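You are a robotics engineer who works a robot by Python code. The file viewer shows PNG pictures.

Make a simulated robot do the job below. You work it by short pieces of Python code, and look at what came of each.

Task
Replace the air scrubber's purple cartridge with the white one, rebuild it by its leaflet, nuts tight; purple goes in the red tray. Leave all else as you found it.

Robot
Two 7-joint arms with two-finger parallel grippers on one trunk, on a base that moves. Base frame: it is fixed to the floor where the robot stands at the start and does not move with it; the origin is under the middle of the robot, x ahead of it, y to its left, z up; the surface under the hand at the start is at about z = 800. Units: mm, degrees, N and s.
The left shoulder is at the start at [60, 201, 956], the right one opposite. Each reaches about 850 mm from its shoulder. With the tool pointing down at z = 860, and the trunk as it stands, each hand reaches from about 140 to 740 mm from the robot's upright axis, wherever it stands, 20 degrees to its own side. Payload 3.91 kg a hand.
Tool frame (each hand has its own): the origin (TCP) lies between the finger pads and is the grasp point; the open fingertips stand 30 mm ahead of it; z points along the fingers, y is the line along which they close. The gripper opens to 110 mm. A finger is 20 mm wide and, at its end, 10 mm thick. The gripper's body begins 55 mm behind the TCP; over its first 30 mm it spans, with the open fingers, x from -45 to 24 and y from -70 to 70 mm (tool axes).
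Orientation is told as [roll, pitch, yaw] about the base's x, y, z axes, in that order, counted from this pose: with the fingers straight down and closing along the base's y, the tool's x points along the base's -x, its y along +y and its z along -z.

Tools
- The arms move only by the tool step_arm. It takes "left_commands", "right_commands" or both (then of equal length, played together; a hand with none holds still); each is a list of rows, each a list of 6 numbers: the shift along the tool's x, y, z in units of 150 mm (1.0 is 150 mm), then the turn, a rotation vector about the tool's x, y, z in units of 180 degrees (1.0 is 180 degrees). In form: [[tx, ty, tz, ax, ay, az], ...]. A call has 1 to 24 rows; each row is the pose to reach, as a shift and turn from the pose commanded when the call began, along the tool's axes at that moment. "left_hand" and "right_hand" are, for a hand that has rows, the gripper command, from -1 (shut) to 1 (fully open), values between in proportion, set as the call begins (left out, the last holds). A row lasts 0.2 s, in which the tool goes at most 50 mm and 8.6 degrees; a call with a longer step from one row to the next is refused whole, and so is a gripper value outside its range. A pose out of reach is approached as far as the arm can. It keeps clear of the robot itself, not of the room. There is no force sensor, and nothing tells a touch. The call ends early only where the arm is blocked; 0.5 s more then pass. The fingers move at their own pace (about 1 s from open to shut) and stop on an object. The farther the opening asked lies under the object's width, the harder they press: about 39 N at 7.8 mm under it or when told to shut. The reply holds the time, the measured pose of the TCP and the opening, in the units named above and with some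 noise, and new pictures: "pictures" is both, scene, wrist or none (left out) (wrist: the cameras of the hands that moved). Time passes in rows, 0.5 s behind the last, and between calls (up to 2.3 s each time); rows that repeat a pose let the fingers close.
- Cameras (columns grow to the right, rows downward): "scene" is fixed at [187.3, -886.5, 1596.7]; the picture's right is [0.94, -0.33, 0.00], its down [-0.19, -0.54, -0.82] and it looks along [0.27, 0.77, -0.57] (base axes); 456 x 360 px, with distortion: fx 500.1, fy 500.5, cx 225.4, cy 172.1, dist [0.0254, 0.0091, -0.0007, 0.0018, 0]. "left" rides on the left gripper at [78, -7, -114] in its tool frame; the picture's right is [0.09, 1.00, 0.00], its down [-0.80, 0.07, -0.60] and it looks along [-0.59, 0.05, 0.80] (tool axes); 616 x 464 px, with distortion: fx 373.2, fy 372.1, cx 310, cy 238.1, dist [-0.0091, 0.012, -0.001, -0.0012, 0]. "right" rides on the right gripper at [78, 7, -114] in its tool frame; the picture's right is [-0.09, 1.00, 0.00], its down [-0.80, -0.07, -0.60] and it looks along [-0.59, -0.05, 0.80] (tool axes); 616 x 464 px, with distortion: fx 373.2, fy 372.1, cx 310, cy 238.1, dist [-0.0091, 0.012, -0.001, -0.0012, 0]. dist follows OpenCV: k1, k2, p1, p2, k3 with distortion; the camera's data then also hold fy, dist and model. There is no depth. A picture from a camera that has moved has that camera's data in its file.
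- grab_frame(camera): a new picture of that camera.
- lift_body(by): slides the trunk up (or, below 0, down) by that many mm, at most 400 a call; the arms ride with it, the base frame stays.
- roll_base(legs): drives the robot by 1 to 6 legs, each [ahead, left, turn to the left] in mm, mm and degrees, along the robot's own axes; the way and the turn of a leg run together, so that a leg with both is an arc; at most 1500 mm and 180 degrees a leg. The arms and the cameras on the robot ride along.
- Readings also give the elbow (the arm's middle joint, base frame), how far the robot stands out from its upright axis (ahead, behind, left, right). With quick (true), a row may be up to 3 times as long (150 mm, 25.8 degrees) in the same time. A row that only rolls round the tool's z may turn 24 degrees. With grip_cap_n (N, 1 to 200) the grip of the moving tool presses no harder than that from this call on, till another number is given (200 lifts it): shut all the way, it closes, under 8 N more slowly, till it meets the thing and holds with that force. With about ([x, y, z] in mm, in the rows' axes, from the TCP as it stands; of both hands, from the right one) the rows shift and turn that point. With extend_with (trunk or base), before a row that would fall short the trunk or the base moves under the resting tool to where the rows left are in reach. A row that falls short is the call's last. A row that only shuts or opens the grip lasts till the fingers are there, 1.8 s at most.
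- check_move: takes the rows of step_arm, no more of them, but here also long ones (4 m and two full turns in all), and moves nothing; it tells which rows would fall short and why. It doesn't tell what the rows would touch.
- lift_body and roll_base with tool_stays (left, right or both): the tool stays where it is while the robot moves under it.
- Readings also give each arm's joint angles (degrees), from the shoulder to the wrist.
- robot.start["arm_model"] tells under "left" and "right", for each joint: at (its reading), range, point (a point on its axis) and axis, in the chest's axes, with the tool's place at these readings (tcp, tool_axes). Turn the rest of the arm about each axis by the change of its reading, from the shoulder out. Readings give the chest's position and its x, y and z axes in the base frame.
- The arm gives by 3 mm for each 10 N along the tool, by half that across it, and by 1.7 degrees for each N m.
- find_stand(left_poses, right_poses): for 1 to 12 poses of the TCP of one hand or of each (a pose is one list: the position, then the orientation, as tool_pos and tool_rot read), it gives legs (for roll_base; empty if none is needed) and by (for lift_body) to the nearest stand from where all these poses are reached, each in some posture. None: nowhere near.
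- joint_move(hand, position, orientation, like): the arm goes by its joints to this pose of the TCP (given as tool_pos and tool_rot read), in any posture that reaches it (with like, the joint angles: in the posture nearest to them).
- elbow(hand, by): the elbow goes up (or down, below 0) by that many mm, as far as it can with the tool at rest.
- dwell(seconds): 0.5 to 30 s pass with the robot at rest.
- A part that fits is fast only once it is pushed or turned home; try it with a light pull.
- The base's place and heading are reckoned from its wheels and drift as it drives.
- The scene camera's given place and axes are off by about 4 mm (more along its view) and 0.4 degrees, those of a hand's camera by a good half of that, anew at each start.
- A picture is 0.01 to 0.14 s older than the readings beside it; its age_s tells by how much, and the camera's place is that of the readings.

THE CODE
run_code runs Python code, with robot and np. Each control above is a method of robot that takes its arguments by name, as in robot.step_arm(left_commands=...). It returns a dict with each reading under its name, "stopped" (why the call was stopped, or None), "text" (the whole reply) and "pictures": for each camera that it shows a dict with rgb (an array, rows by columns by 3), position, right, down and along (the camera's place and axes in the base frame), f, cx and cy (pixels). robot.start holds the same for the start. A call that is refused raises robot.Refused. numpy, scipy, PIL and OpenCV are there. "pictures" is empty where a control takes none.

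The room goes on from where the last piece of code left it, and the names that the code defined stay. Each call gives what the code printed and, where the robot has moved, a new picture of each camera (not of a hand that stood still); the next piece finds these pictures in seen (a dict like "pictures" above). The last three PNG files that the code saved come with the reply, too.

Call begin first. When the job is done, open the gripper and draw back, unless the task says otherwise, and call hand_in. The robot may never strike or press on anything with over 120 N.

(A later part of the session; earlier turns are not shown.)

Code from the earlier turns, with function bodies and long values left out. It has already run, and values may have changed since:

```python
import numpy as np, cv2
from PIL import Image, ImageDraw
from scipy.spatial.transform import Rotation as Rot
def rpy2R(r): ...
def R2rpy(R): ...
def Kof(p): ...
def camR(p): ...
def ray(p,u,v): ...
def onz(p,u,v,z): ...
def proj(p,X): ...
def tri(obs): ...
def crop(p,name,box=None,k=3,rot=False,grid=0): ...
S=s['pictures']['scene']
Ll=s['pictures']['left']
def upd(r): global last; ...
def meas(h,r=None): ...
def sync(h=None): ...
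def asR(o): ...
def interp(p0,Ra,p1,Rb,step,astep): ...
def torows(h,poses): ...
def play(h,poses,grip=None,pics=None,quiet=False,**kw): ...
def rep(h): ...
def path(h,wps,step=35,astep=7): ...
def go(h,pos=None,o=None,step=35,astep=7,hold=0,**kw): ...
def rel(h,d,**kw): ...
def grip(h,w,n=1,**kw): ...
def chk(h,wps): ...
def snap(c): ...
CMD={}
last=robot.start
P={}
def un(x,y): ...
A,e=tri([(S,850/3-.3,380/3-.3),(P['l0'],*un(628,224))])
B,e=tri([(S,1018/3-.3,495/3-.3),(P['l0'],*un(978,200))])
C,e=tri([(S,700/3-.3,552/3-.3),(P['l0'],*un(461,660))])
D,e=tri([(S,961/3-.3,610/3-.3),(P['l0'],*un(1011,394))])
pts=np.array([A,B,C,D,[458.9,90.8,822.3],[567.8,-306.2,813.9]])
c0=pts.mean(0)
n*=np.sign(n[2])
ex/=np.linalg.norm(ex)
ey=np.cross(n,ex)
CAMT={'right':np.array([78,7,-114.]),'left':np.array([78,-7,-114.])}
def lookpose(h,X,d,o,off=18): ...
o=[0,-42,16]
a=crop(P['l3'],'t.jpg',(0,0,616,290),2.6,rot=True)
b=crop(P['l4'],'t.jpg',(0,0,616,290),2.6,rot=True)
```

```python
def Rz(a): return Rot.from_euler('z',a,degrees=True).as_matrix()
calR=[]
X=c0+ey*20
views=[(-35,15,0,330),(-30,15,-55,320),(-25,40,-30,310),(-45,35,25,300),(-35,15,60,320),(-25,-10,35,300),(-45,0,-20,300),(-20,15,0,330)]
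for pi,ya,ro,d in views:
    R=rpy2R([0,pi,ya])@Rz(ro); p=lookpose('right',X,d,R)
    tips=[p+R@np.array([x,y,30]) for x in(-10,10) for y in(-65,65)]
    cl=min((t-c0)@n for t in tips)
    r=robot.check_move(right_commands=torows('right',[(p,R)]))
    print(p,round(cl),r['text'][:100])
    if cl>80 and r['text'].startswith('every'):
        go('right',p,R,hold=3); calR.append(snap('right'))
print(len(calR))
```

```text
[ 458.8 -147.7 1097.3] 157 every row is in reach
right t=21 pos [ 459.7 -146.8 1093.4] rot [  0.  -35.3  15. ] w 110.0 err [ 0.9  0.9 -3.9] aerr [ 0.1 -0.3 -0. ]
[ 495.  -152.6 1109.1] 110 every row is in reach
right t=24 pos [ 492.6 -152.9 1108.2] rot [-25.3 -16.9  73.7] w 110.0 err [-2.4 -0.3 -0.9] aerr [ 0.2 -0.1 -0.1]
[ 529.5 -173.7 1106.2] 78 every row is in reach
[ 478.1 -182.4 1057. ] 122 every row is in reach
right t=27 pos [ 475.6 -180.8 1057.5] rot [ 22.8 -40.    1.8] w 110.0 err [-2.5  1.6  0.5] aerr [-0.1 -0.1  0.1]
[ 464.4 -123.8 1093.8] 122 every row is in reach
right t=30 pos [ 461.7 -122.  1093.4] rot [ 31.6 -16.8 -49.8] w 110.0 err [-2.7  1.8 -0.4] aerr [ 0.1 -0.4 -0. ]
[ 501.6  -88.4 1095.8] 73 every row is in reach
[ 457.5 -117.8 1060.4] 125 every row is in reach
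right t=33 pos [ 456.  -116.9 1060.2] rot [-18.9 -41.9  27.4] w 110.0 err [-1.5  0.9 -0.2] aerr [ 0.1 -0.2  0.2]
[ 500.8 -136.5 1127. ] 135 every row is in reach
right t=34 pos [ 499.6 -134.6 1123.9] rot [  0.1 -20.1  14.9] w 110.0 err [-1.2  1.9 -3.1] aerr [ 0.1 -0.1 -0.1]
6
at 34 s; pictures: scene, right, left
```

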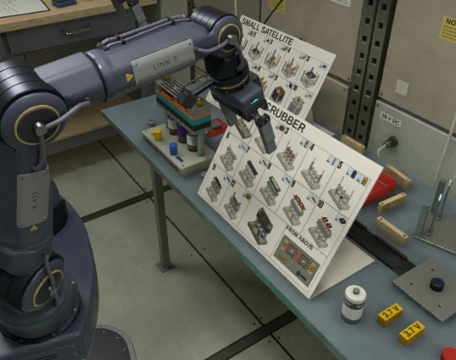

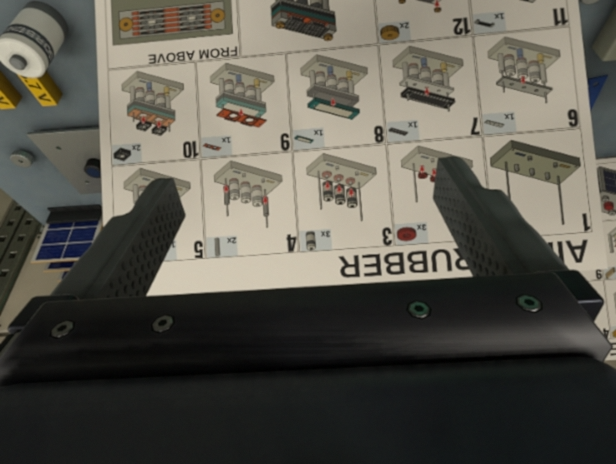

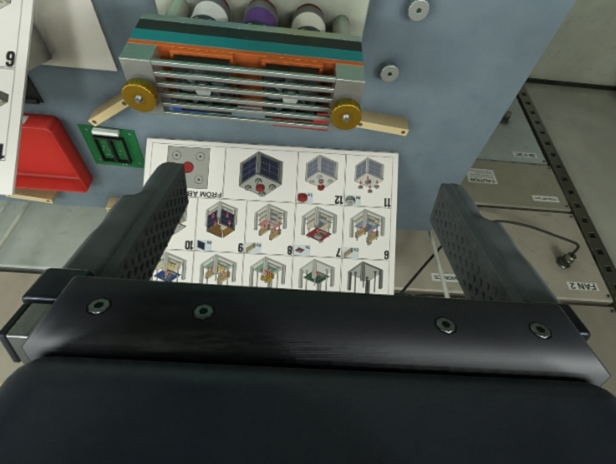

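```python
lib3 = r'''
from scipy.optimize import least_squares
from scipy.sparse import lil_matrix
def gmask(h):
    m=np.zeros((464,616),np.uint8)
    if h=='right': poly=[(0,0),(616,0),(616,265),(565,262),(510,185),(465,148),(430,150),(426,200),(465,270),(155,288),(192,215),(182,172),(150,172),(105,212),(45,288),(0,295)]
    else: poly=[(0,0),(616,0),(616,295),(565,295),(510,215),(465,178),(436,178),(424,215),(465,292),(160,275),(196,205),(190,156),(155,156),(105,200),(60,262),(0,265)]
    cv2.fillPoly(m,[np.array(poly,np.int32)],255); return m
def tracks(ps,h,tol=9):
    sift=cv2.SIFT_create(contrastThreshold=0.02); F=[]
    m=cv2.resize(gmask(h),None,fx=2,fy=2)
    for p in ps:
        g=cv2.resize(cv2.cvtColor(p['rgb'],cv2.COLOR_RGB2GRAY),None,fx=2,fy=2,interpolation=cv2.INTER_CUBIC)
        k,d=sift.detectAndCompute(g,m); F.append(((np.array([x.pt for x in k])-0.25+0.5)/2-0.5,d))
    par={}
    def f(a):
        while par.setdefault(a,a)!=a: a=par[a]
        return a
    bf=cv2.BFMatcher()
    for i in range(len(ps)):
        for j in range(i+1,len(ps)):
            for a,b in bf.knnMatch(F[i][1],F[j][1],k=2):
                if a.distance<0.65*b.distance:
                    try: X,e=tri([(ps[i],*F[i][0][a.queryIdx]),(ps[j],*F[j][0][a.trainIdx])])
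                    except Exception: continue
                    if np.abs(e).max()<tol: par[f((i,a.queryIdx))]=f((j,a.trainIdx))
    G={}
    for a in list(par): G.setdefault(f(a),[]).append(a)
    T=[]
    for g in G.values():
        if len(g)>=3 and len({i for i,_ in g})==len(g):
            t=[(i,*F[i][0][k]) for i,k in g]; X,e=tri([(ps[i],u,v) for i,u,v in t])
            if np.abs(e).max()<tol and np.linalg.norm(X-ps[t[0][0]]['position'])<700: T.append((X,t))
    return T
def fixcam(p,d):
    R=camR(p); q=dict(p); q['position']=np.array(p['position'])+R@d[:3]
    R2=R@Rot.from_rotvec(np.radians(d[3:6])).as_matrix(); q['right'],q['down'],q['along']=R2.T; return q
def calib(ps,T,maxn=350,sp=0.3,sa=0.05):
    T=sorted(T,key=lambda t:-len(t[1]))[:maxn]; N=len(ps)
    I=np.array([i for _,t in T for i,u,v in t]);J=np.array([j for j,(_,t) in enumerate(T) for _ in t]);UV=np.array([(u,v) for _,t in T for i,u,v in t])
    Nn=cv2.undistortPoints(UV[:,None,:],Kof(ps[0]),np.array(ps[0]['dist']))[:,0]
    Rs=np.array([camR(p) for p in ps]);Ps=np.array([p['position'] for p in ps])
    def res(x):
        d=x[:6];e=x[6:6+6*N].reshape(N,6);X=x[6+6*N:].reshape(-1,3);dd=d+e
        R2=Rs@Rot.from_rotvec(np.radians(dd[:,3:])).as_matrix();P2=Ps+np.einsum('nij,nj->ni',Rs,dd[:,:3])
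        c=np.einsum('nji,nj->ni',R2[I],X[J]-P2[I])
        return np.r_[((c[:,:2]/c[:,2:]-Nn)*373/0.4).ravel(),(e/np.array([sp]*3+[sa]*3)).ravel(),d/np.array([3,3,3,.4,.4,.4])]
    x0=np.r_[np.zeros(6+6*N),np.array([X for X,_ in T]).ravel()]
    M=len(I);Sp=lil_matrix((2*M+6*N+6,len(x0)),dtype=int)
    for k in range(M):
        Sp[2*k:2*k+2,:6]=1;Sp[2*k:2*k+2,6+6*I[k]:12+6*I[k]]=1;Sp[2*k:2*k+2,6+6*N+3*J[k]:9+6*N+3*J[k]]=1
    for k in range(6*N): Sp[2*M+k,6+k]=1
    for k in range(6): Sp[2*M+6*N+k,k]=1
    from scipy.optimize._numdiff import approx_derivative,group_columns
    import scipy.sparse as ss, scipy.sparse.linalg as sl
    Sp=Sp.tocsr(); gr=group_columns(Sp); x=x0
    for it in range(15):
        r=res(x);w=np.ones(len(r));w[:2*M]=1/np.sqrt(1+(r[:2*M]/2)**2)
        Jm=ss.diags(w)@approx_derivative(res,x,method='2-point',abs_step=1e-4,sparsity=(Sp,gr))
        H=(Jm.T@Jm+1e-6*ss.eye(len(x))).tocsc(); x=x-sl.spsolve(H,Jm.T@(w*r))
    r=res(x); cov=np.linalg.inv(H.toarray())
    print('pts',len(T),'obs',M,'med px',np.median(np.abs(r[:2*M]))*.4,'per view',np.bincount(I))
    print('delta',np.round(x[:6],2).tolist(),'sd',np.round(np.sqrt(np.diag(cov)[:6]),2).tolist())
    print(np.array2string(x[6:6+6*N].reshape(N,6),precision=2))
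    return x[:6],x[6+6*N:].reshape(-1,3)
'''
open('lib3.py','w').write(lib3); exec(lib3)
psR=calR+[P[k] for k in('l0','l1','l2','l3','l4','r1')]
T=tracks(psR,'right'); print(len(T))
dR,XX=calib(psR,T)
```

```text
1207
pts 350 obs 2646 med px 0.10644557802015867 per view [314 218 289 215 280 303 274 150 161 127 101 214]
delta [2.36, -0.12, -2.24, -0.07, 0.03, -0.31] sd [0.33, 0.49, 0.64, 0.04, 0.05, 0.06]
[[ 0.2  -0.19  0.58  0.03  0.01  0.07]
 [ 0.67  0.23 -1.26  0.01  0.09  0.01]
 [-0.47 -0.2   1.38 -0.02 -0.02  0.07]
 [ 0.26 -0.19 -0.38  0.04  0.08  0.03]
 [ 0.25  1.36 -0.11 -0.1  -0.04  0.03]
 [-0.18 -0.36  0.13  0.04 -0.03 -0.11]
 [-0.21 -0.43  0.39  0.02 -0.05  0.02]
 [-0.44  0.29 -0.11 -0.04 -0.07  0.  ]
 [ 0.05 -0.05  0.    0.01  0.01 -0.01]
 [ 0.15 -0.82 -0.66  0.1   0.02 -0.08]
 [-0.1  -0.28 -0.04  0.05 -0.01 -0.02]
 [-0.15  0.63  0.07 -0.12  0.02 -0.02]]
at 34 s; pictures: none, as the robot has not moved
```

```python
DC={'right':dR,'left':np.zeros(6),'scene':np.zeros(6)}
def raw(c): return robot.grab_frame(camera=c)['pictures'][c]
def snap(c): return fixcam(raw(c),DC[c])
W,e=tri([(fixcam(P['r1'],dR),230.1,34.5),(fixcam(calR[-1],dR),17,62)]);print(W,e)
print(tri([(fixcam(P['r1'],dR),230.1,34.5),(S,356.3,290.5)]))
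go('right',[480,-300,1150],[0,-10,15])
go('right',[570,-400,1050],[0,0,15],hold=3)
P['w1']=snap('right'); crop(P['w1'],'a1.png',(150,0,500,280),4,grid=20)
```

```text
[ 626.1 -372.   876.5] [[0.0, -0.3], [0.0, 0.3]]
(array([ 624. , -371.1,  884.6]), [[0.5, 3.3], [-1.2, 1.3]])
right t=37 pos [ 478.6 -300.2 1148.2] rot [  0.  -10.3  15.4] w 110.0 err [-1.4 -0.2 -1.8] aerr [ 0.1 -0.3  0.4]
right t=38 pos [ 566.6 -402.1 1047.5] rot [ 0.  -0.1 15.1] w 110.0 err [-3.4 -2.1 -2.5] aerr [ 0.  -0.1  0.1]
at 38 s; pictures: scene, right, a1.png
```

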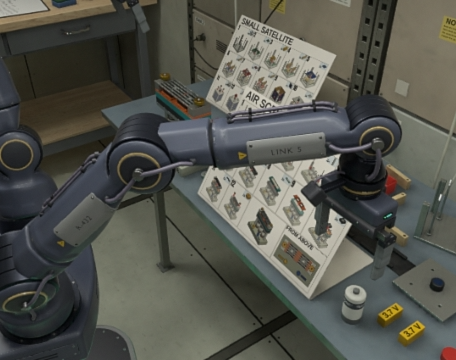

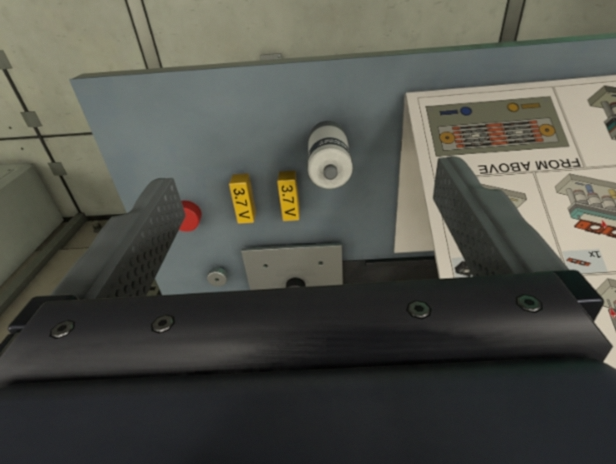

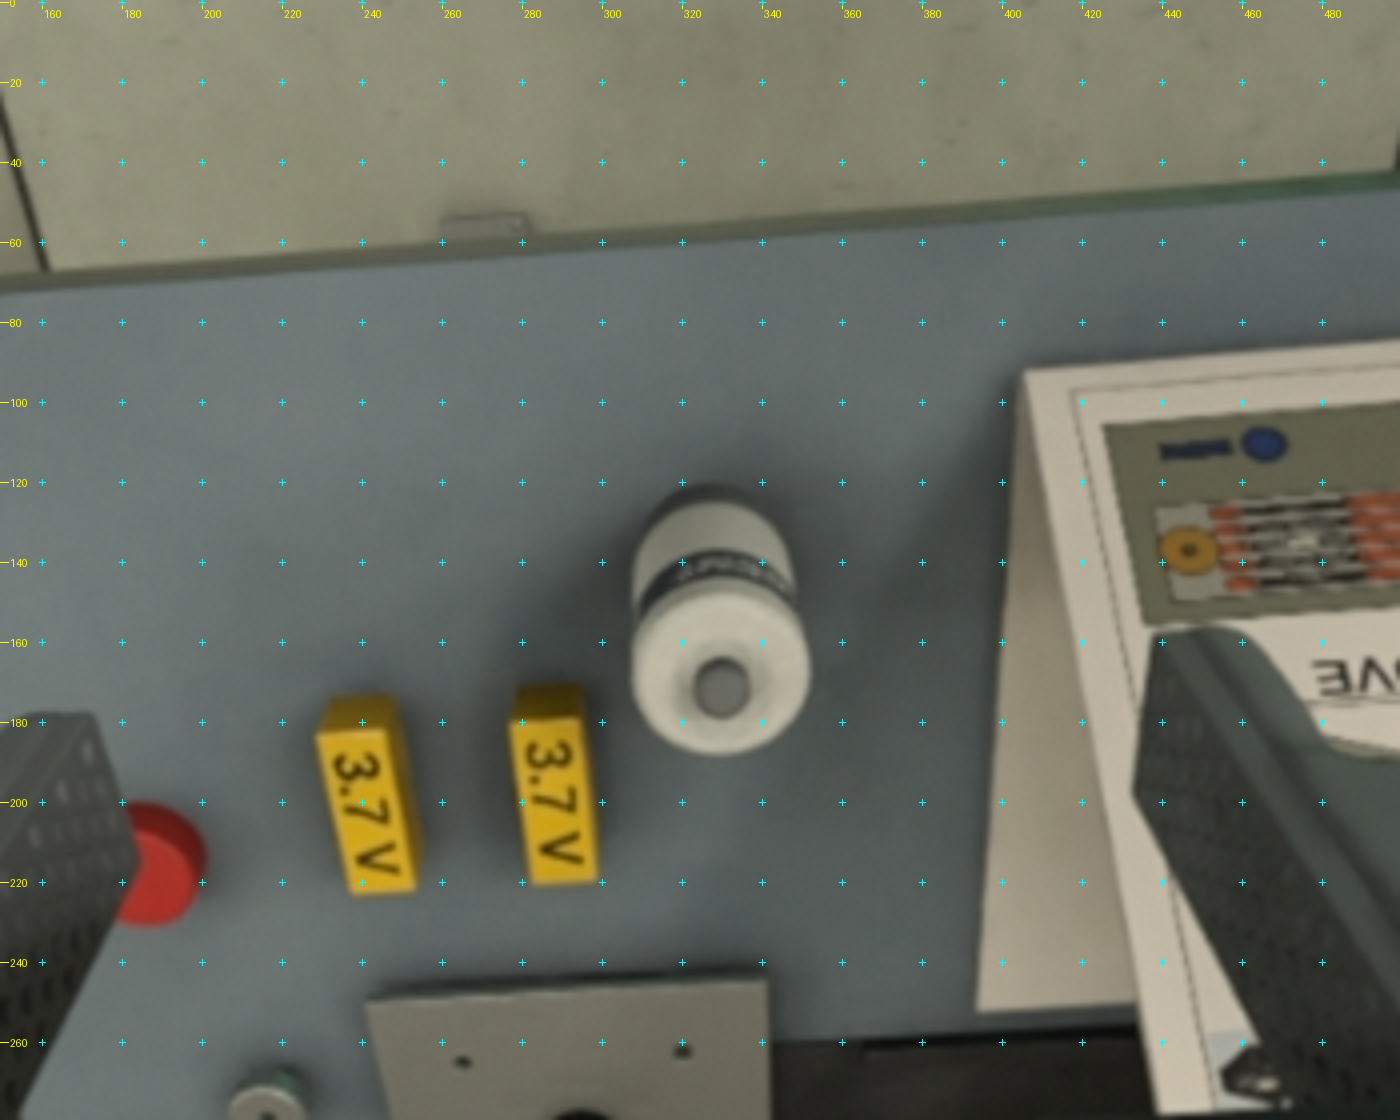

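```python
W,e=tri([(fixcam(P['r1'],dR),230.1,34.5),(fixcam(calR[-1],dR),17,62),(P['w1'],329.8,171.8)]);print(W,e)
print('leaf corner',tri([(P['w1'],405.5,92),(S,310,298)]))
print('bat top corner',tri([(P['w1'],277,179.3),(fixcam(P['r1'],dR),*un(972,672))]))
r=robot.grab_frame(camera='right'); print(r.keys())
lib4=r'''
def avg(h,k=3):
    ps=[];Rs=[]
    for i in range(k):
        upd(robot.dwell(seconds=0.5)); p,R=meas(h); ps.append(p);Rs.append(R)
    return np.mean(ps,0),Rot.from_matrix(np.array(Rs)).mean().as_matrix()
def fine(h,pos,o=None,tol=0.5,it=3,k=2,step=35,maxc=10,**kw):
    pos=np.array(pos,float); R=asR(o)
    off=CMD[h][0]-meas(h)[0]
    if np.linalg.norm(off)>maxc: off=off*0
    go(h,pos+off,R,hold=1,quiet=True,step=step,**kw)
    for i in range(it+1):
        p,Rm=avg(h,k); e=pos-p; a=Rot.from_matrix(R@Rm.T)
        if i==it or (np.linalg.norm(e)<tol and np.degrees(a.magnitude())<0.2) or np.linalg.norm(e)>maxc: break
        go(h,CMD[h][0]+e,a.as_matrix()@CMD[h][1],hold=1,quiet=True)
    print(h,'fine it',i,'pos',p,'rot',R2rpy(Rm),'res',-e,'w',last[h+'_width'],'t=%.0f'%last['clock'])
    return p,Rm
'''
open('lib4.py','w').write(lib4); exec(lib4)
chk('right',[([W[0],W[1]-10,1000],[0,0,60]),([W[0],W[1],950],[0,0,105]),([W[0],W[1],865],[0,0,105])])
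```

```text
[ 627.1 -372.1  875.9] [[-0.1, 0.2], [0.6, 1.0], [-0.1, -1.3]]
leaf corner (array([ 564.1, -317.1,  831.8]), [[-0.8, 0.9], [-0.5, -0.1]])
bat top corner (array([ 702.4, -409.7,  772.1]), [[4.9, 3.1], [-4.6, -2.8]])
dict_keys(['stopped', 'text', 'taken', 'pictures'])
every row is in reach
at 38 s; pictures: scene
```

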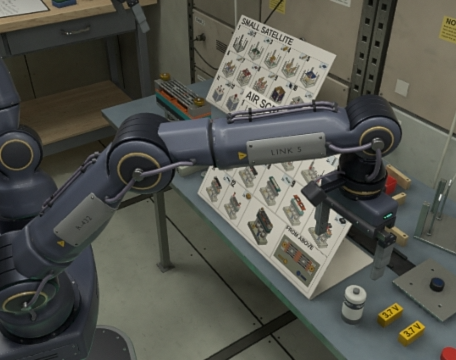

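```python
go('right',[590,-410,1010],[0,0,105],astep=8)
fine('right',[W[0],W[1],950],[0,0,105])
P['w2']=snap('right'); crop(P['w2'],'a1.png',(130,0,480,280),4,grid=20)
print(proj(P['w2'],W))
```

```text
right t=41 pos [ 590.1 -411.  1009.4] rot [  0.   -0.2 105.1] w 110.0 err [ 0.1 -1.  -0.6] aerr [0.2 0.1 0.1]
right fine it 3 pos [ 627.5 -372.8  951.8] rot [  0.1  -0.2 104.9] res [ 0.4 -0.7  1.8] w 110.0 t=48
[[304.2 144. ]]
at 48 s; pictures: scene, right, a1.png
```

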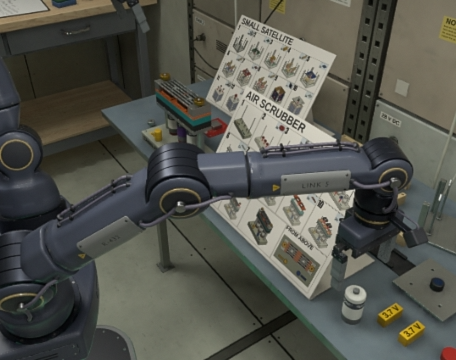

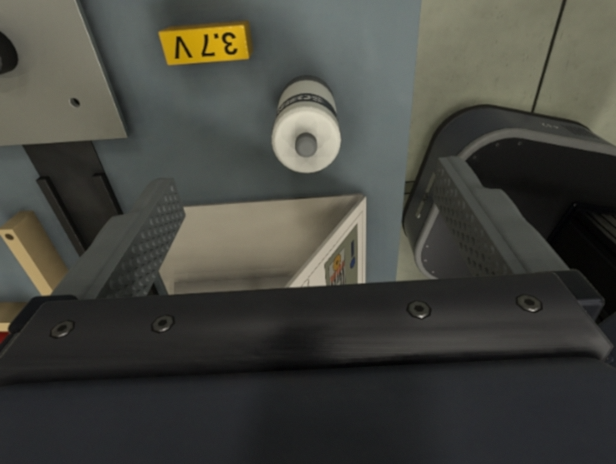

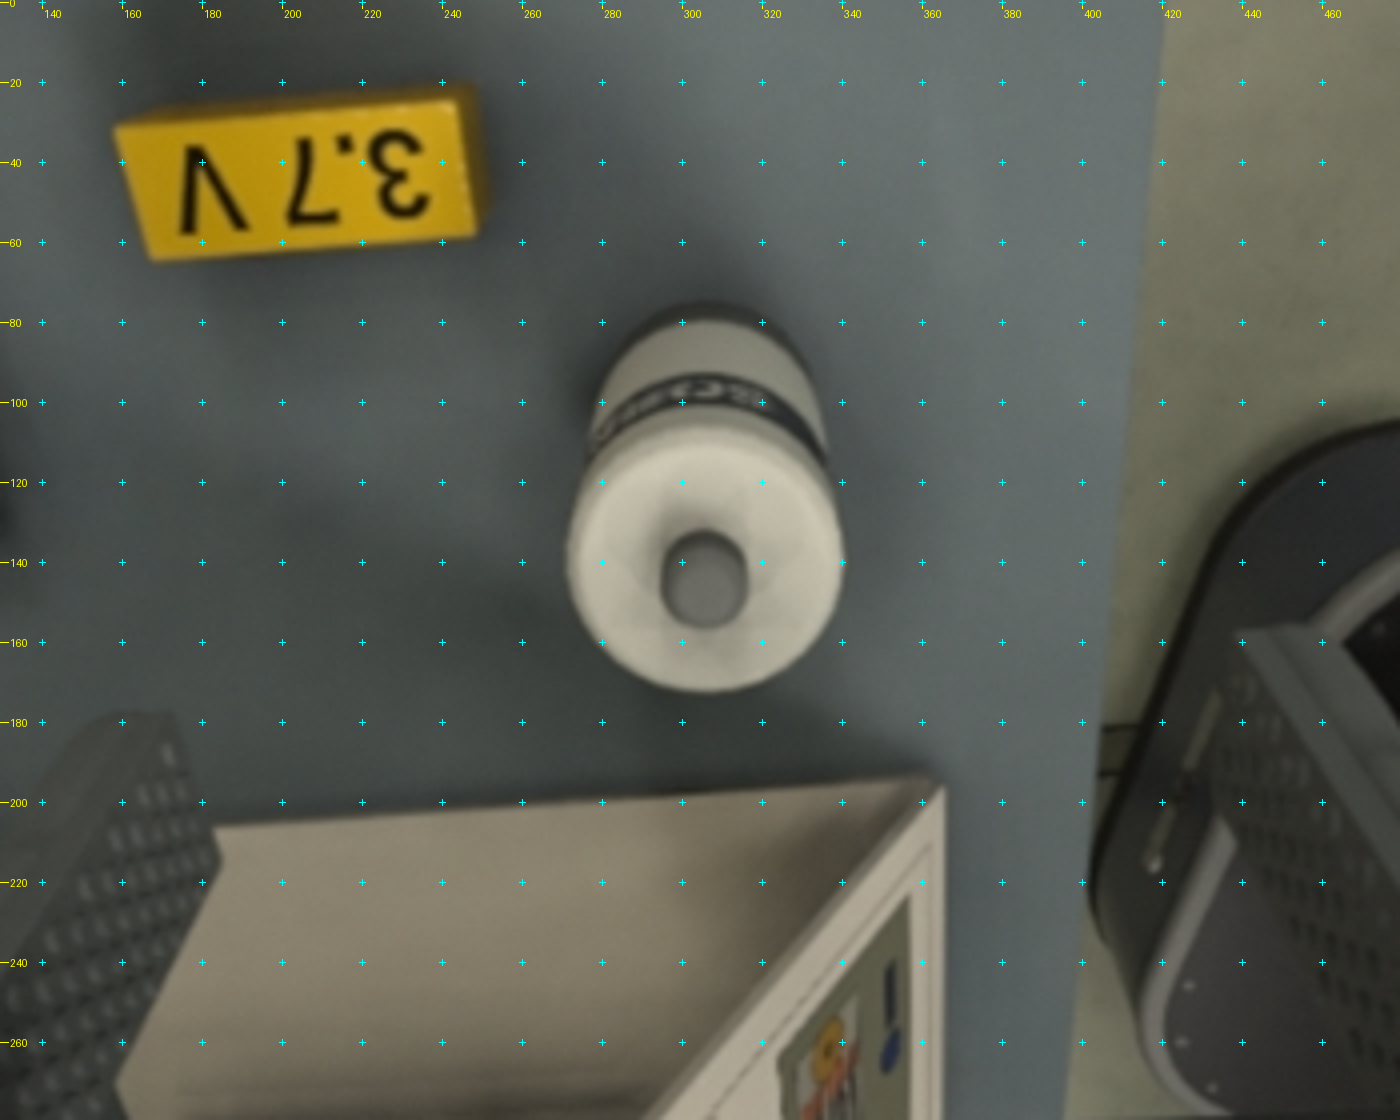

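```python
W,e=tri([(P['w2'],305.5,146.3),(P['w1'],329.8,171.8)]);print(W,e)
print('leaf corner',tri([(P['w1'],405.5,92),(P['w2'],365.5,196)]))
print('bat top corner',tri([(P['w1'],277,179.3),(P['w2'],243,24.3)]))
print('plate hole',tri([(P['w1'],320,262.3),(P['w2'],75.5,102)]))
print('cmd',CMD['right'][0])
for d in [(0,0,0),(0,0,0),(0,0,-1),(0,0,-1),(0,0,-1),(0,0,-1),(0,0,1),(0,0,1),(0,0,1),(0,0,1),(1,0,0),(1,0,0),(1,0,0),(-1,0,0),(-1,0,0),(-1,0,0)]:
    rel('right',d,hold=1,quiet=True); a=meas('right')[0]; p,R=avg('right',2); print(d,CMD['right'][0],a,p,p-CMD['right'][0],last['chest position'])
```

```text
[ 626.5 -372.4  879.6] [[-0.1, 0.1], [-0.1, -0.1]]
leaf corner (array([ 568.2, -310.5,  809.8]), [[-0.2, -0.2], [-0.2, 0.3]])
bat top corner (array([ 670.1, -415.6,  826.6]), [[0.1, 0.0], [0.1, -0.1]])
plate hole (array([ 773.8, -351.2,  822.8]), [[-0.4, -0.6], [-0.9, 0.9]])
cmd [ 627.7 -371.6  949.9]
(0, 0, 0) [ 627.7 -371.6  949.9] [ 627.5 -372.8  951.8] [ 627.5 -372.8  951.8] [-0.2 -1.2  1.9] [0.7, -0.0, 960.5]
(0, 0, 0) [ 627.7 -371.6  949.9] [ 627.5 -372.8  951.8] [ 627.5 -372.8  951.8] [-0.2 -1.2  1.9] [0.7, -0.0, 960.5]
(0, 0, -1) [ 627.7 -371.6  948.9] [ 628.1 -372.4  948.8] [ 628.1 -372.4  948.9] [ 0.4 -0.8 -0. ] [0.7, -0.0, 960.5]
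(0, 0, -1) [ 627.7 -371.6  947.9] [ 626.9 -372.   947.6] [ 627.  -371.9  947.4] [-0.7 -0.3 -0.5] [0.7, -0.0, 960.5]
(0, 0, -1) [ 627.7 -371.6  946.9] [ 627.  -371.   947.5] [ 626.9 -371.1  947.6] [-0.8  0.5  0.7] [0.7, -0.0, 960.5]
(0, 0, -1) [ 627.7 -371.6  945.9] [ 625.6 -372.   945.8] [ 625.5 -372.1  945.8] [-2.2 -0.5 -0.1] [0.7, -0.0, 960.5]
(0, 0, 1) [ 627.7 -371.6  946.9] [ 626.1 -372.3  946.7] [ 626.1 -372.3  946.5] [-1.6 -0.7 -0.4] [0.7, -0.0, 960.5]
(0, 0, 1) [ 627.7 -371.6  947.9] [ 625.3 -371.   948.6] [ 625.4 -370.9  948.5] [-2.3  0.6  0.5] [0.7, -0.0, 960.5]
(0, 0, 1) [ 627.7 -371.6  948.9] [ 627.6 -371.2  948.5] [ 627.6 -371.2  948.5] [-0.1  0.4 -0.5] [0.7, -0.0, 960.5]
(0, 0, 1) [ 627.7 -371.6  949.9] [ 627.8 -370.1  950.7] [ 627.8 -370.1  950.7] [0.1 1.5 0.7] [0.7, -0.0, 960.5]
(1, 0, 0) [ 628.7 -371.6  949.9] [ 627.5 -370.8  950.6] [ 627.5 -370.7  950.5] [-1.2  0.9  0.6] [0.7, -0.0, 960.5]
(1, 0, 0) [ 629.7 -371.6  949.9] [ 629.9 -373.   949.3] [ 629.7 -372.9  949.5] [-0.  -1.3 -0.5] [0.7, -0.0, 960.5]
(1, 0, 0) [ 630.7 -371.6  949.9] [ 629.7 -372.6  949.7] [ 629.6 -372.7  950. ] [-1.1 -1.1  0.1] [0.7, -0.0, 960.5]
(-1, 0, 0) [ 629.7 -371.6  949.9] [ 630.1 -371.9  950. ] [ 630.  -371.9  949.8] [ 0.3 -0.3 -0.1] [0.7, -0.0, 960.5]
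(-1, 0, 0) [ 628.7 -371.6  949.9] [ 627.9 -371.7  949.5] [ 627.9 -371.7  949.3] [-0.8 -0.1 -0.6] [0.7, -0.0, 960.5]
(-1, 0, 0) [ 627.7 -371.6  949.9] [ 627.  -370.3  948.7] [ 627.1 -370.4  948.8] [-0.6  1.2 -1.2] [0.7, -0.0, 960.5]
at 73 s; pictures: scene
```

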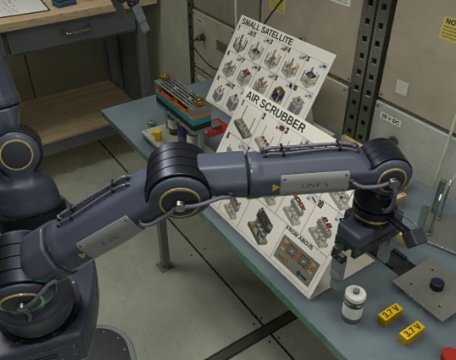

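```python
def tmatch(ref,img,box,sr=25):
    a=cv2.cvtColor(ref,cv2.COLOR_RGB2GRAY).astype(np.float32);b=cv2.cvtColor(img,cv2.COLOR_RGB2GRAY).astype(np.float32)
    t=a[box[1]:box[3],box[0]:box[2]]; x0=max(0,box[0]-sr);y0=max(0,box[1]-sr)
    m=cv2.matchTemplate(b[y0:box[3]+sr,x0:box[2]+sr],t,cv2.TM_CCOEFF_NORMED); j,i=np.unravel_index(m.argmax(),m.shape)
    f=lambda l,c,r:(l-r)/(2*(l-2*c+r))
    dx=f(*m[j,i-1:i+2]) if 0<i<m.shape[1]-1 else 0; dy=f(*m[j-1:j+2,i]) if 0<j<m.shape[0]-1 else 0
    return np.array([x0+i+dx-box[0],y0+j+dy-box[1]]),m.max()
ref=snap('right'); uv0=proj(ref,W)[0]; base=CMD['right'][0].copy(); m0=meas('right')[0]
for d in [(0.5,0,0),(0.5,0,0),(0.5,0,0),(0.5,0,0),(-0.5,0,0),(-0.5,0,0),(-1,0,0),(0,1,0),(0,1,0),(0,-1,0),(0,-1,0),(-60,-40,60),(60,40,-60)]:
    rel('right',d,hold=2,quiet=True); q=snap('right')
    if abs(d[0])==60 and d[0]<0: continue
    sh,sc=tmatch(ref['rgb'],q['rgb'],(265,95,345,180))
    mv=-(onz(ref,*(uv0+sh),W[2])-onz(ref,*uv0,W[2]))
    print('cmd',CMD['right'][0]-base,'img',np.round(mv[:2],2).tolist(),'read',meas('right')[0]-base)
```

```text
cmd [0.5 0.  0. ] img [0.01, -0.99] read [-0.  -0.3 -1.4]
cmd [1. 0. 0.] img [1.24, -0.92] read [ 2.  -0.7 -0.9]
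cmd [1.5 0.  0. ] img [1.18, -0.86] read [ 1.9 -0.7 -0.7]
cmd [2. 0. 0.] img [2.51, -1.22] read [ 1.8 -0.2 -0.7]
cmd [1.5 0.  0. ] img [1.05, -1.09] read [1.1 0.1 0.5]
cmd [1. 0. 0.] img [1.15, -1.07] read [1.2 0.2 0.3]
cmd [0. 0. 0.] img [0.55, -0.65] read [ 0.7  0.1 -0.8]
cmd [0. 1. 0.] img [-0.03, 0.08] read [-1.6  1.3 -0.3]
cmd [0. 2. 0.] img [0.11, 1.21] read [-0.6  1.4 -0.7]
cmd [0. 1. 0.] img [0.05, 1.12] read [-0.7  1.4 -0.8]
cmd [0. 0. 0.] img [-0.31, -0.77] read [-1.2  1.4 -0.9]
cmd [0. 0. 0.] img [0.74, -0.45] read [ 0.7  1.1 -3.1]
at 83 s; pictures: scene
```

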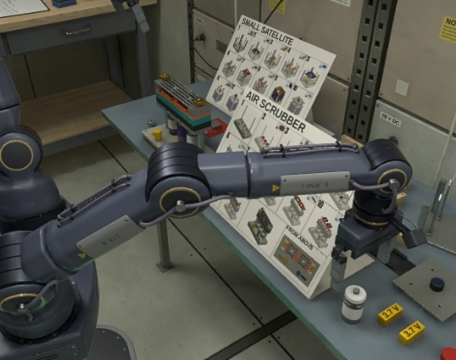

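```python
grip('right',70,n=2)
go('right',[W[0]+0.5,W[1]+0.3,900],step=25)
go('right',[W[0]+0.5,W[1]+0.3,863],step=12,hold=1)
P['w3']=snap('right')
grip('right',0,n=6,grip_cap_n=25)
P['w4']=snap('right')
rel('right',[0,0,40],step=12,hold=1)
Image.fromarray(np.hstack([P['w3']['rgb'],P['w4']['rgb']])).save('a1.png')
```

```text
right t=84 pos [ 628.3 -371.6  947.8] rot [  0.2  -0.2 104.9] w 70.0 err [ 0.6 -0.  -2.1] aerr [-0.1 -0.1 -0.1]
right t=85 pos [ 627.6 -373.   898.5] rot [  0.2  -0.2 104.9] w 70.0 err [ 0.6 -0.9 -1.5] aerr [-0.1 -0.1 -0.1]
right t=86 pos [ 626.4 -370.5  860.4] rot [  0.2  -0.2 104.9] w 70.0 err [-0.6  1.6 -2.6] aerr [-0.1 -0.1 -0.1]
right t=89 pos [ 626.6 -370.7  860.6] rot [  0.2  -0.1 105.1] w 37.0 err [-0.4  1.4 -2.4] aerr [-0.2 -0.1  0.1]
right t=90 pos [ 627.6 -372.1  903.6] rot [  0.2  -0.2 105.1] w 37.0 err [ 0.6 -0.   0.6] aerr [-0.1 -0.1  0.1]
at 91 s; pictures: scene, right, a1.png
```

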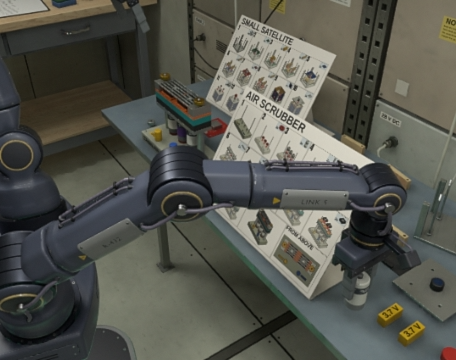

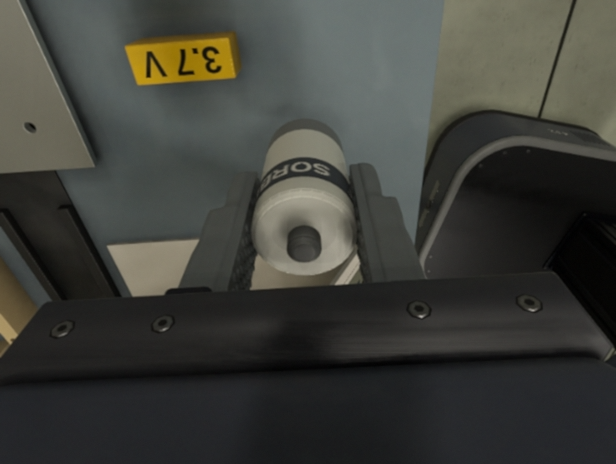

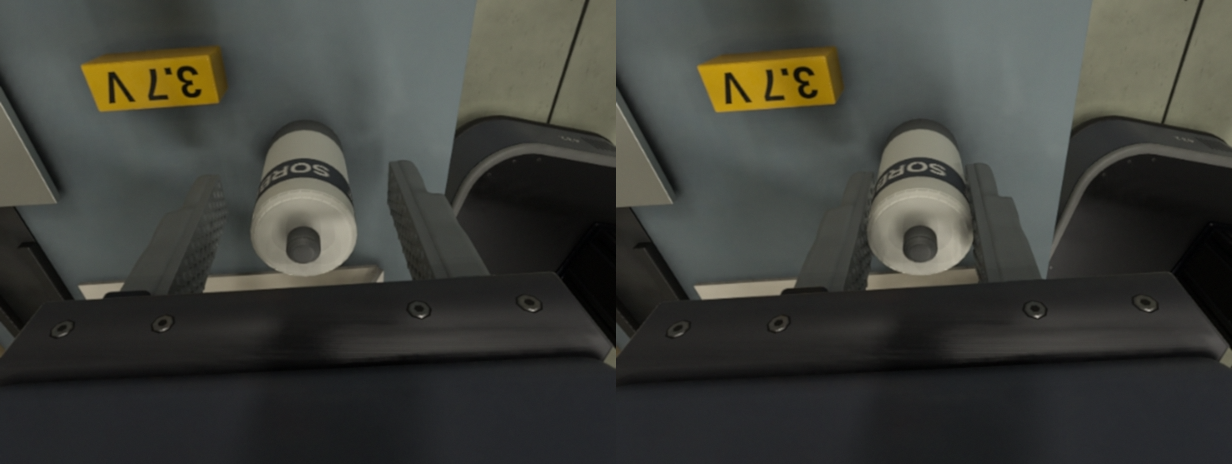

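```python
go('right',[615,-385,1000],step=30)
go('right',[400,-330,1060],[0,0,15])
go('left',[440,310,1130],[0,0,15],hold=3)
P['s2']=snap('left')
crop(P['s2'],'a1.png',(60,0,560,300),3,grid=20)
crop(P['s1'],'a2.png',(60,0,560,200),3,grid=20)
```

```text
right t=92 pos [ 616.5 -384.5 1000.3] rot [  0.2  -0.2 105.1] w 37.0 err [1.5 0.5 0.3] aerr [-0.1 -0.1  0.1]
right t=95 pos [ 398.3 -330.5 1062.6] rot [ 0.  -0.2 15. ] w 37.0 err [-1.7 -0.5  2.6] aerr [ 0.1 -0.2 -0. ]
left t=97 pos [ 438.4  310.4 1128.5] rot [ 0.2  0.  14.9] w 109.9 err [-1.6  0.4 -1.5] aerr [ 0.2  0.1 -0.1]
at 97 s; pictures: scene, right, left, a1.png, a2.png
```

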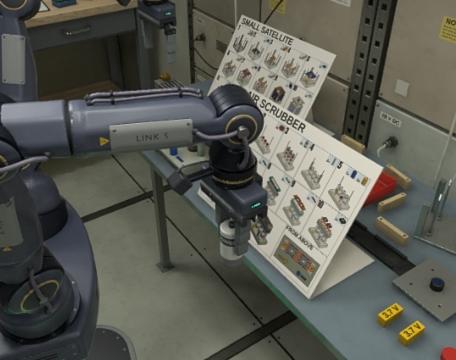

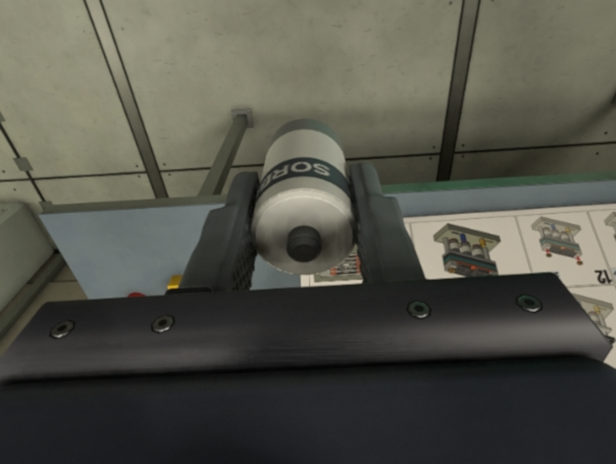

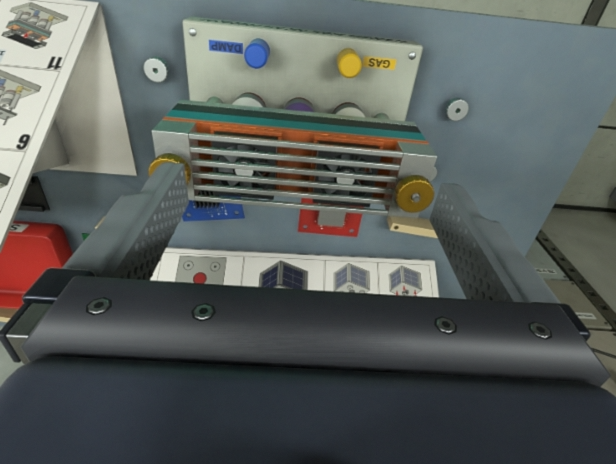

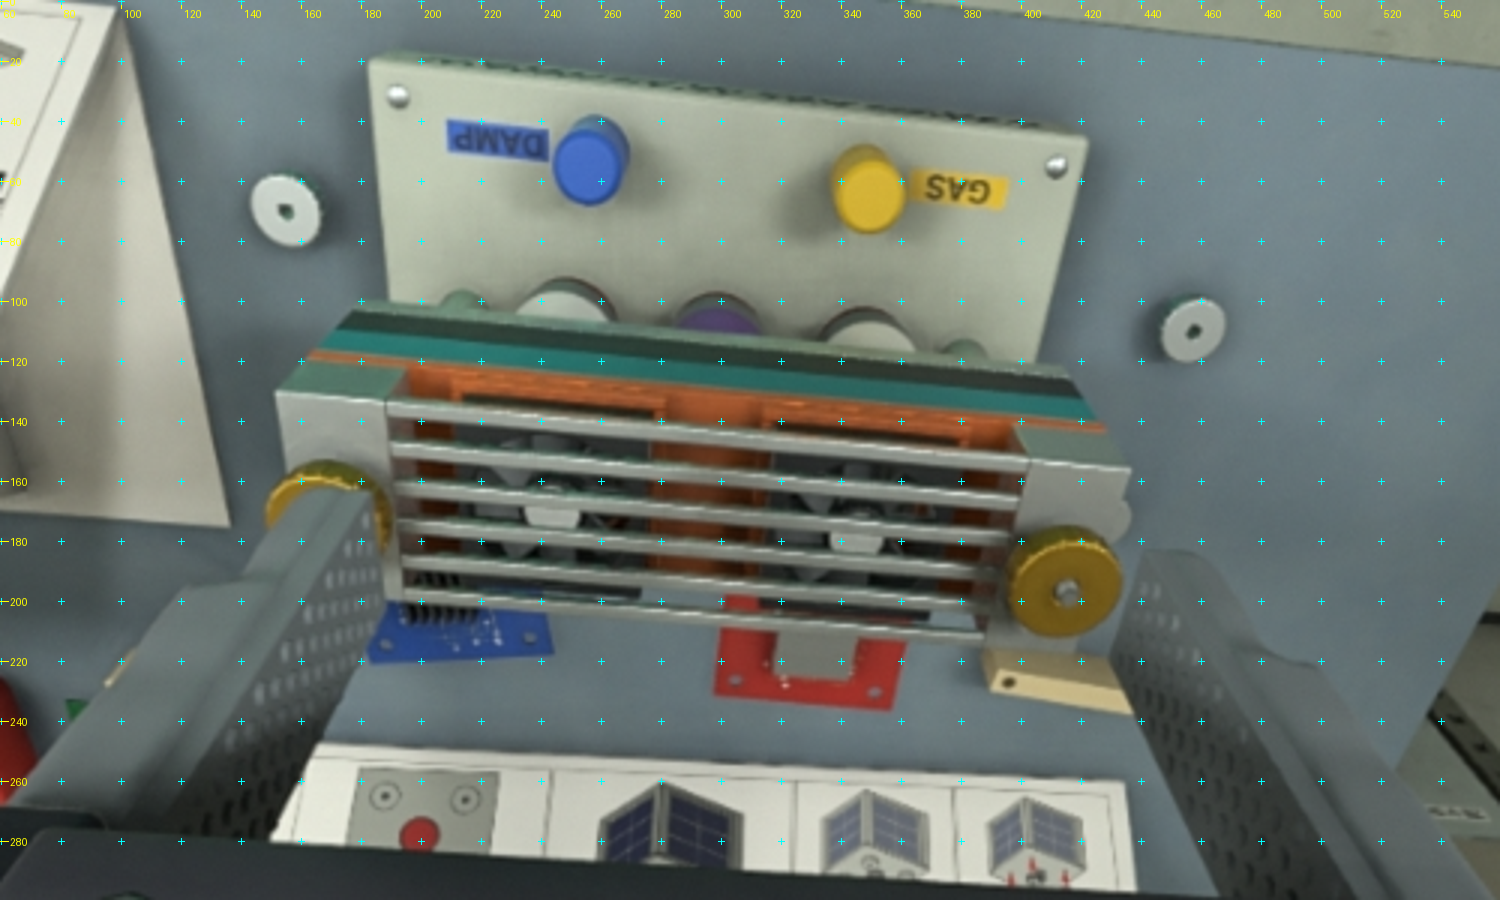

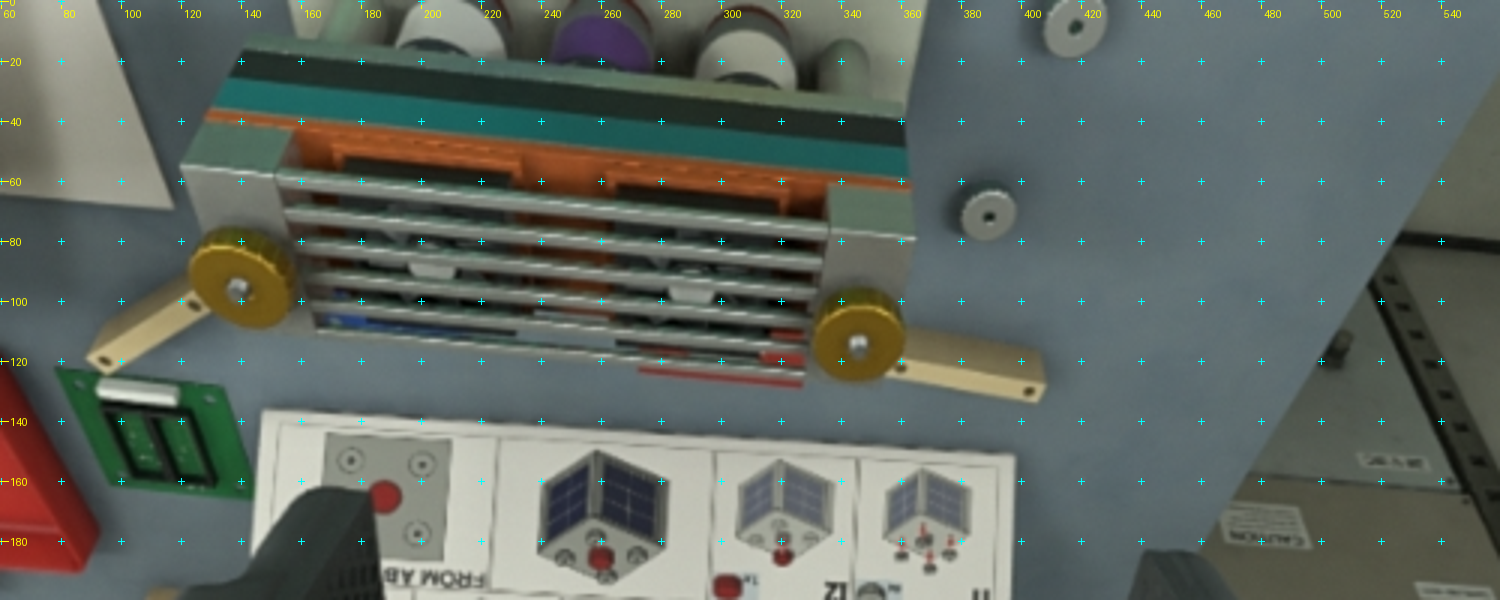

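```python
a,b=P['s2'],P['s1']
for nme,(u,v) in dict(rodL=((416,198),(346,115)),gTFR=((151.5,130),(119.5,54)),gTFL=((436.5,155.5),(364.5,79)),pBFR=((180,100),(141.5,10.5)),pBFL=((413,121),(361,34)),nutS1=((457.5,109.5),(418,8.5)),satL=((434.5,260),(397.5,151)),satR=((165.5,247.5),(147.3,136.3)),leafback=((136,175),(117.5,68.7))).items():
    print(nme,*tri([(a,*u),(b,*v)]))
print('base FL screw',tri([(a,411.5,54.5),(Ll,349.5,136.5)]))
print('rodR',onz(b,138.5,95.7,985))
for uv in [(585,51),(545,235),(350,100),(0,150)]: print('table',onz(Ll,*uv,807))
for uv in [(21,114),(56,114),(93,176),(88,190),(17,185)]: print('tray',onz(b,*uv,825))
print('legs',onz(Ll,402,57,0),onz(Ll,42,122,0))
print('leaflet top right',tri([(fixcam(P['l0'],dR),*un(1091,110)),(fixcam(P['r1'],dR),*un(735,208))]))
print('top left', onz(S,246,86,1080))
```

```text
rodL [ 470.6  408.1 1001.5] [[0.1, 0.2], [-0.1, -0.2]]
gTFR [490.1 213.1 989.7] [[-0.0, -0.0], [0.0, 0.0]]
gTFL [440.1 412.  987.2] [[0.5, 0.7], [-0.4, -0.7]]
pBFR [490.6 212.3 917.3] [[-0.7, -0.4], [0.7, 0.3]]
pBFL [441.4 413.5 908.8] [[0.9, 1.1], [-0.8, -1.1]]
nutS1 [432.9 488.2 818.8] [[0.4, 0.5], [-0.3, -0.6]]
satL [640.8 586.4 810.4] [[0.1, 0.3], [-0.1, -0.2]]
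satR [678.7 212.8 891.6] [[-2.7, -2.2], [2.6, 2.0]]
leafback [644.5 151.5 813.5] [[0.2, 0.1], [-0.2, -0.1]]
base FL screw (array([399. , 406.8, 831.4]), [[-0.0, -0.0], [0.0, 0.0]])
rodR [531.2 225.6 985. ]
table [298.8 634.  807. ]
table [523.7 700.3 807. ]
table [367.4 404.6 807. ]
table [461.3   3.4 807. ]
tray [768.3  13.1 825. ]
tray [748.9  63.  825. ]
tray [879.6  99.2 825. ]
tray [926.2  85.5 825. ]
tray [960.  -38.8 825. ]
legs [451.8 645.3   0. ] [ 752.  -494.4    0. ]
leaflet top right (array([ 756.3, -260.6, 1050.3]), [[-2.3, -4.1], [2.0, 4.0]])
top left [ 599.9  128.7 1080. ]
at 97 s; pictures: none, as the robot has not moved
```

```python
r=upd(robot.roll_base(legs=[[0,0,14.5],[39,182,0]])); print(r['text']); sync()
```

```text
clock: 99.7
left_tool_pos: [330.3, 606.4, 1129.6]
left_tool_rot: [0.0, 0.0, 29.9]
left_width: 109.9
left_joint angles: [1.2, 12.3, 7.4, 67.1, -22.3, 102.0, 16.5]
left_elbow: [34.3, 533.4, 1265.5]
right_tool_pos: [457.3, -24.5, 1059.9]
right_tool_rot: [-0.1, 0.0, 30.1]
right_width: 37.0
right_joint angles: [-24.1, 4.8, -30.1, 87.1, -17.3, 86.7, -20.2]
right_elbow: [150.1, -83.3, 1276.7]
trunk travel left (down, up): [-400.0, 190.0]
robot x, y, heading: [-13.2, 188.8, 15.1]
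stands out: [486.0, 287.0, 386.0, 390.0]
chest position: [-10.1, 195.9, 961.3]
chest axes: [[0.9659, 0.2588, -0.0009], [-0.2589, 0.9659, -0.0036], [0.0, 0.0037, 1.0]]
at 100 s; pictures: scene, right, left
```

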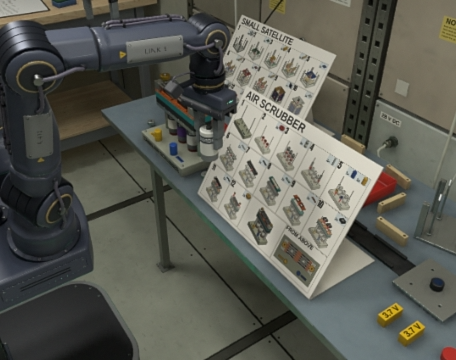

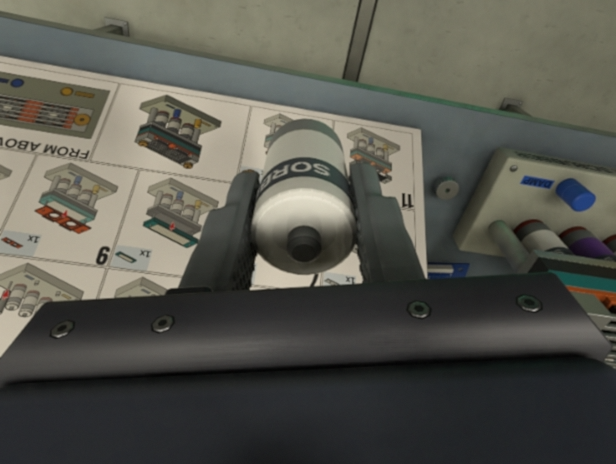

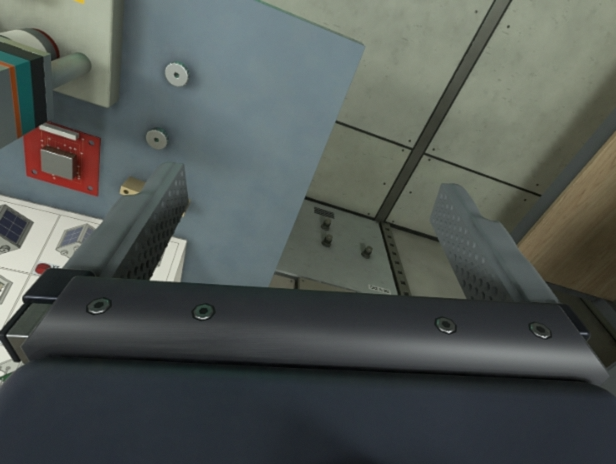

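```python
C=np.array([493.,321]); TH=14.5
def U(u,v,z):
    c,s_=np.cos(np.radians(TH)),np.sin(np.radians(TH)); return np.array([C[0]+c*u-s_*v,C[1]+s_*u+c*v,z])
def toU(X):
    c,s_=np.cos(np.radians(TH)),np.sin(np.radians(TH)); d=np.array(X,float)[:2]-C; return np.array([c*d[0]+s_*d[1],-s_*d[0]+c*d[1],X[2]])
calL=[]
views=[((-20,120,1110),(0,0,-75)),((-40,40,1100),(0,0,-40)),((-20,0,1090),(0,0,15)),((-90,0,1120),(0,-25,15)),((-70,90,1110),(0,-25,-15)),((-60,-70,1120),(0,-25,50)),((0,-40,1110),(0,0,70)),((0,-20,1100),(0,0,105)),((0,60,1080),(0,0,15)),((0,-60,1080),(0,0,15))]
for q,o in views:
    p=U(*q); r=robot.check_move(left_commands=torows('left',[(p,asR(o))]))
    if not r['text'].startswith('every'): print(q,r['text']); continue
    go('left',p,o,hold=3); calL.append(raw('left'))
T=tracks(calL,'left'); print(len(T))
dL,XX=calib(calL,T,sp=0.8,sa=0.08)
Image.fromarray(np.vstack([np.hstack([p['rgb'][:300] for p in calL[i:i+2]]) for i in range(0,len(calL)-1,2)])).save('a1.png')
```

```text
left t=103 pos [ 447.1  430.6 1106.8] rot [ -0.1   0.5 -74.9] w 109.9 err [ 3.5 -1.6 -3.2] aerr [0.5 0.2 0.1]
left t=105 pos [ 445.6  351.5 1097.5] rot [  0.    0.1 -39.9] w 109.9 err [ 1.3  1.8 -2.5] aerr [0.1 0.1 0.1]
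left t=108 pos [ 475.1  315.1 1087. ] rot [-0.2  0.2 15.1] w 109.9 err [ 1.5 -0.9 -3. ] aerr [-0.2  0.1  0.1]
left t=110 pos [ 405.6  297.2 1119.8] rot [ -0.1 -25.1  15.1] w 109.9 err [-0.3 -1.3 -0.2] aerr [-0.1 -0.1  0.1]
left t=111 pos [ 404.1  388.4 1106.6] rot [ -0.1 -24.9 -15. ] w 109.9 err [ 1.4 -2.2 -3.4] aerr [-0.1  0.1 -0. ]
left t=114 pos [ 452.6  237.8 1117.9] rot [  0.2 -25.3  49.8] w 109.9 err [ 0.2 -0.4 -2.1] aerr [ 0.3 -0.1 -0.1]
left t=116 pos [ 504.7  282.2 1108.3] rot [-0.1 -0.1 69.9] w 109.9 err [ 1.7 -0.1 -1.7] aerr [ 0.1 -0.1 -0.1]
left t=117 pos [ 500.3  300.7 1098.9] rot [  0.1   0.  105.3] w 109.9 err [ 2.3 -0.9 -1.1] aerr [-0.   0.1  0.3]
left t=121 pos [ 478.7  377.5 1078.5] rot [-0.1  0.1 15.3] w 109.9 err [ 0.7 -1.6 -1.5] aerr [-0.1  0.1  0.3]
left t=122 pos [ 507.6  260.2 1076.8] rot [ 0.   0.2 15. ] w 109.9 err [-0.4 -2.7 -3.2] aerr [-0.1  0.2 -0. ]
290
pts 290 obs 1041 med px 0.08531907081448133 per view [111 107  57 166 155 173  86  82  39  65]
delta [-0.53, -2.5, -2.3, 0.21, -0.04, 0.19] sd [0.55, 0.94, 1.67, 0.05, 0.1, 0.11]
[[ 0.1  -0.49 -0.14  0.01 -0.01 -0.  ]
 [ 0.3  -0.28 -0.4  -0.08 -0.    0.01]
 [ 0.31  0.61 -0.77  0.03  0.07 -0.02]
 [-0.08 -0.44 -0.29 -0.08  0.07 -0.01]
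 [-0.79  0.42  0.56  0.04 -0.05  0.04]
 [ 0.05 -0.46 -0.03  0.02 -0.06 -0.  ]
 [ 0.41 -0.97  0.74  0.04  0.05 -0.01]
 [ 0.05  0.02  0.49 -0.   -0.02 -0.02]
 [-0.16  0.52 -0.28  0.04 -0.06  0.05]
 [-0.23  0.9  -0.05 -0.01  0.01 -0.02]]
at 122 s; pictures: scene, left, a1.png
```

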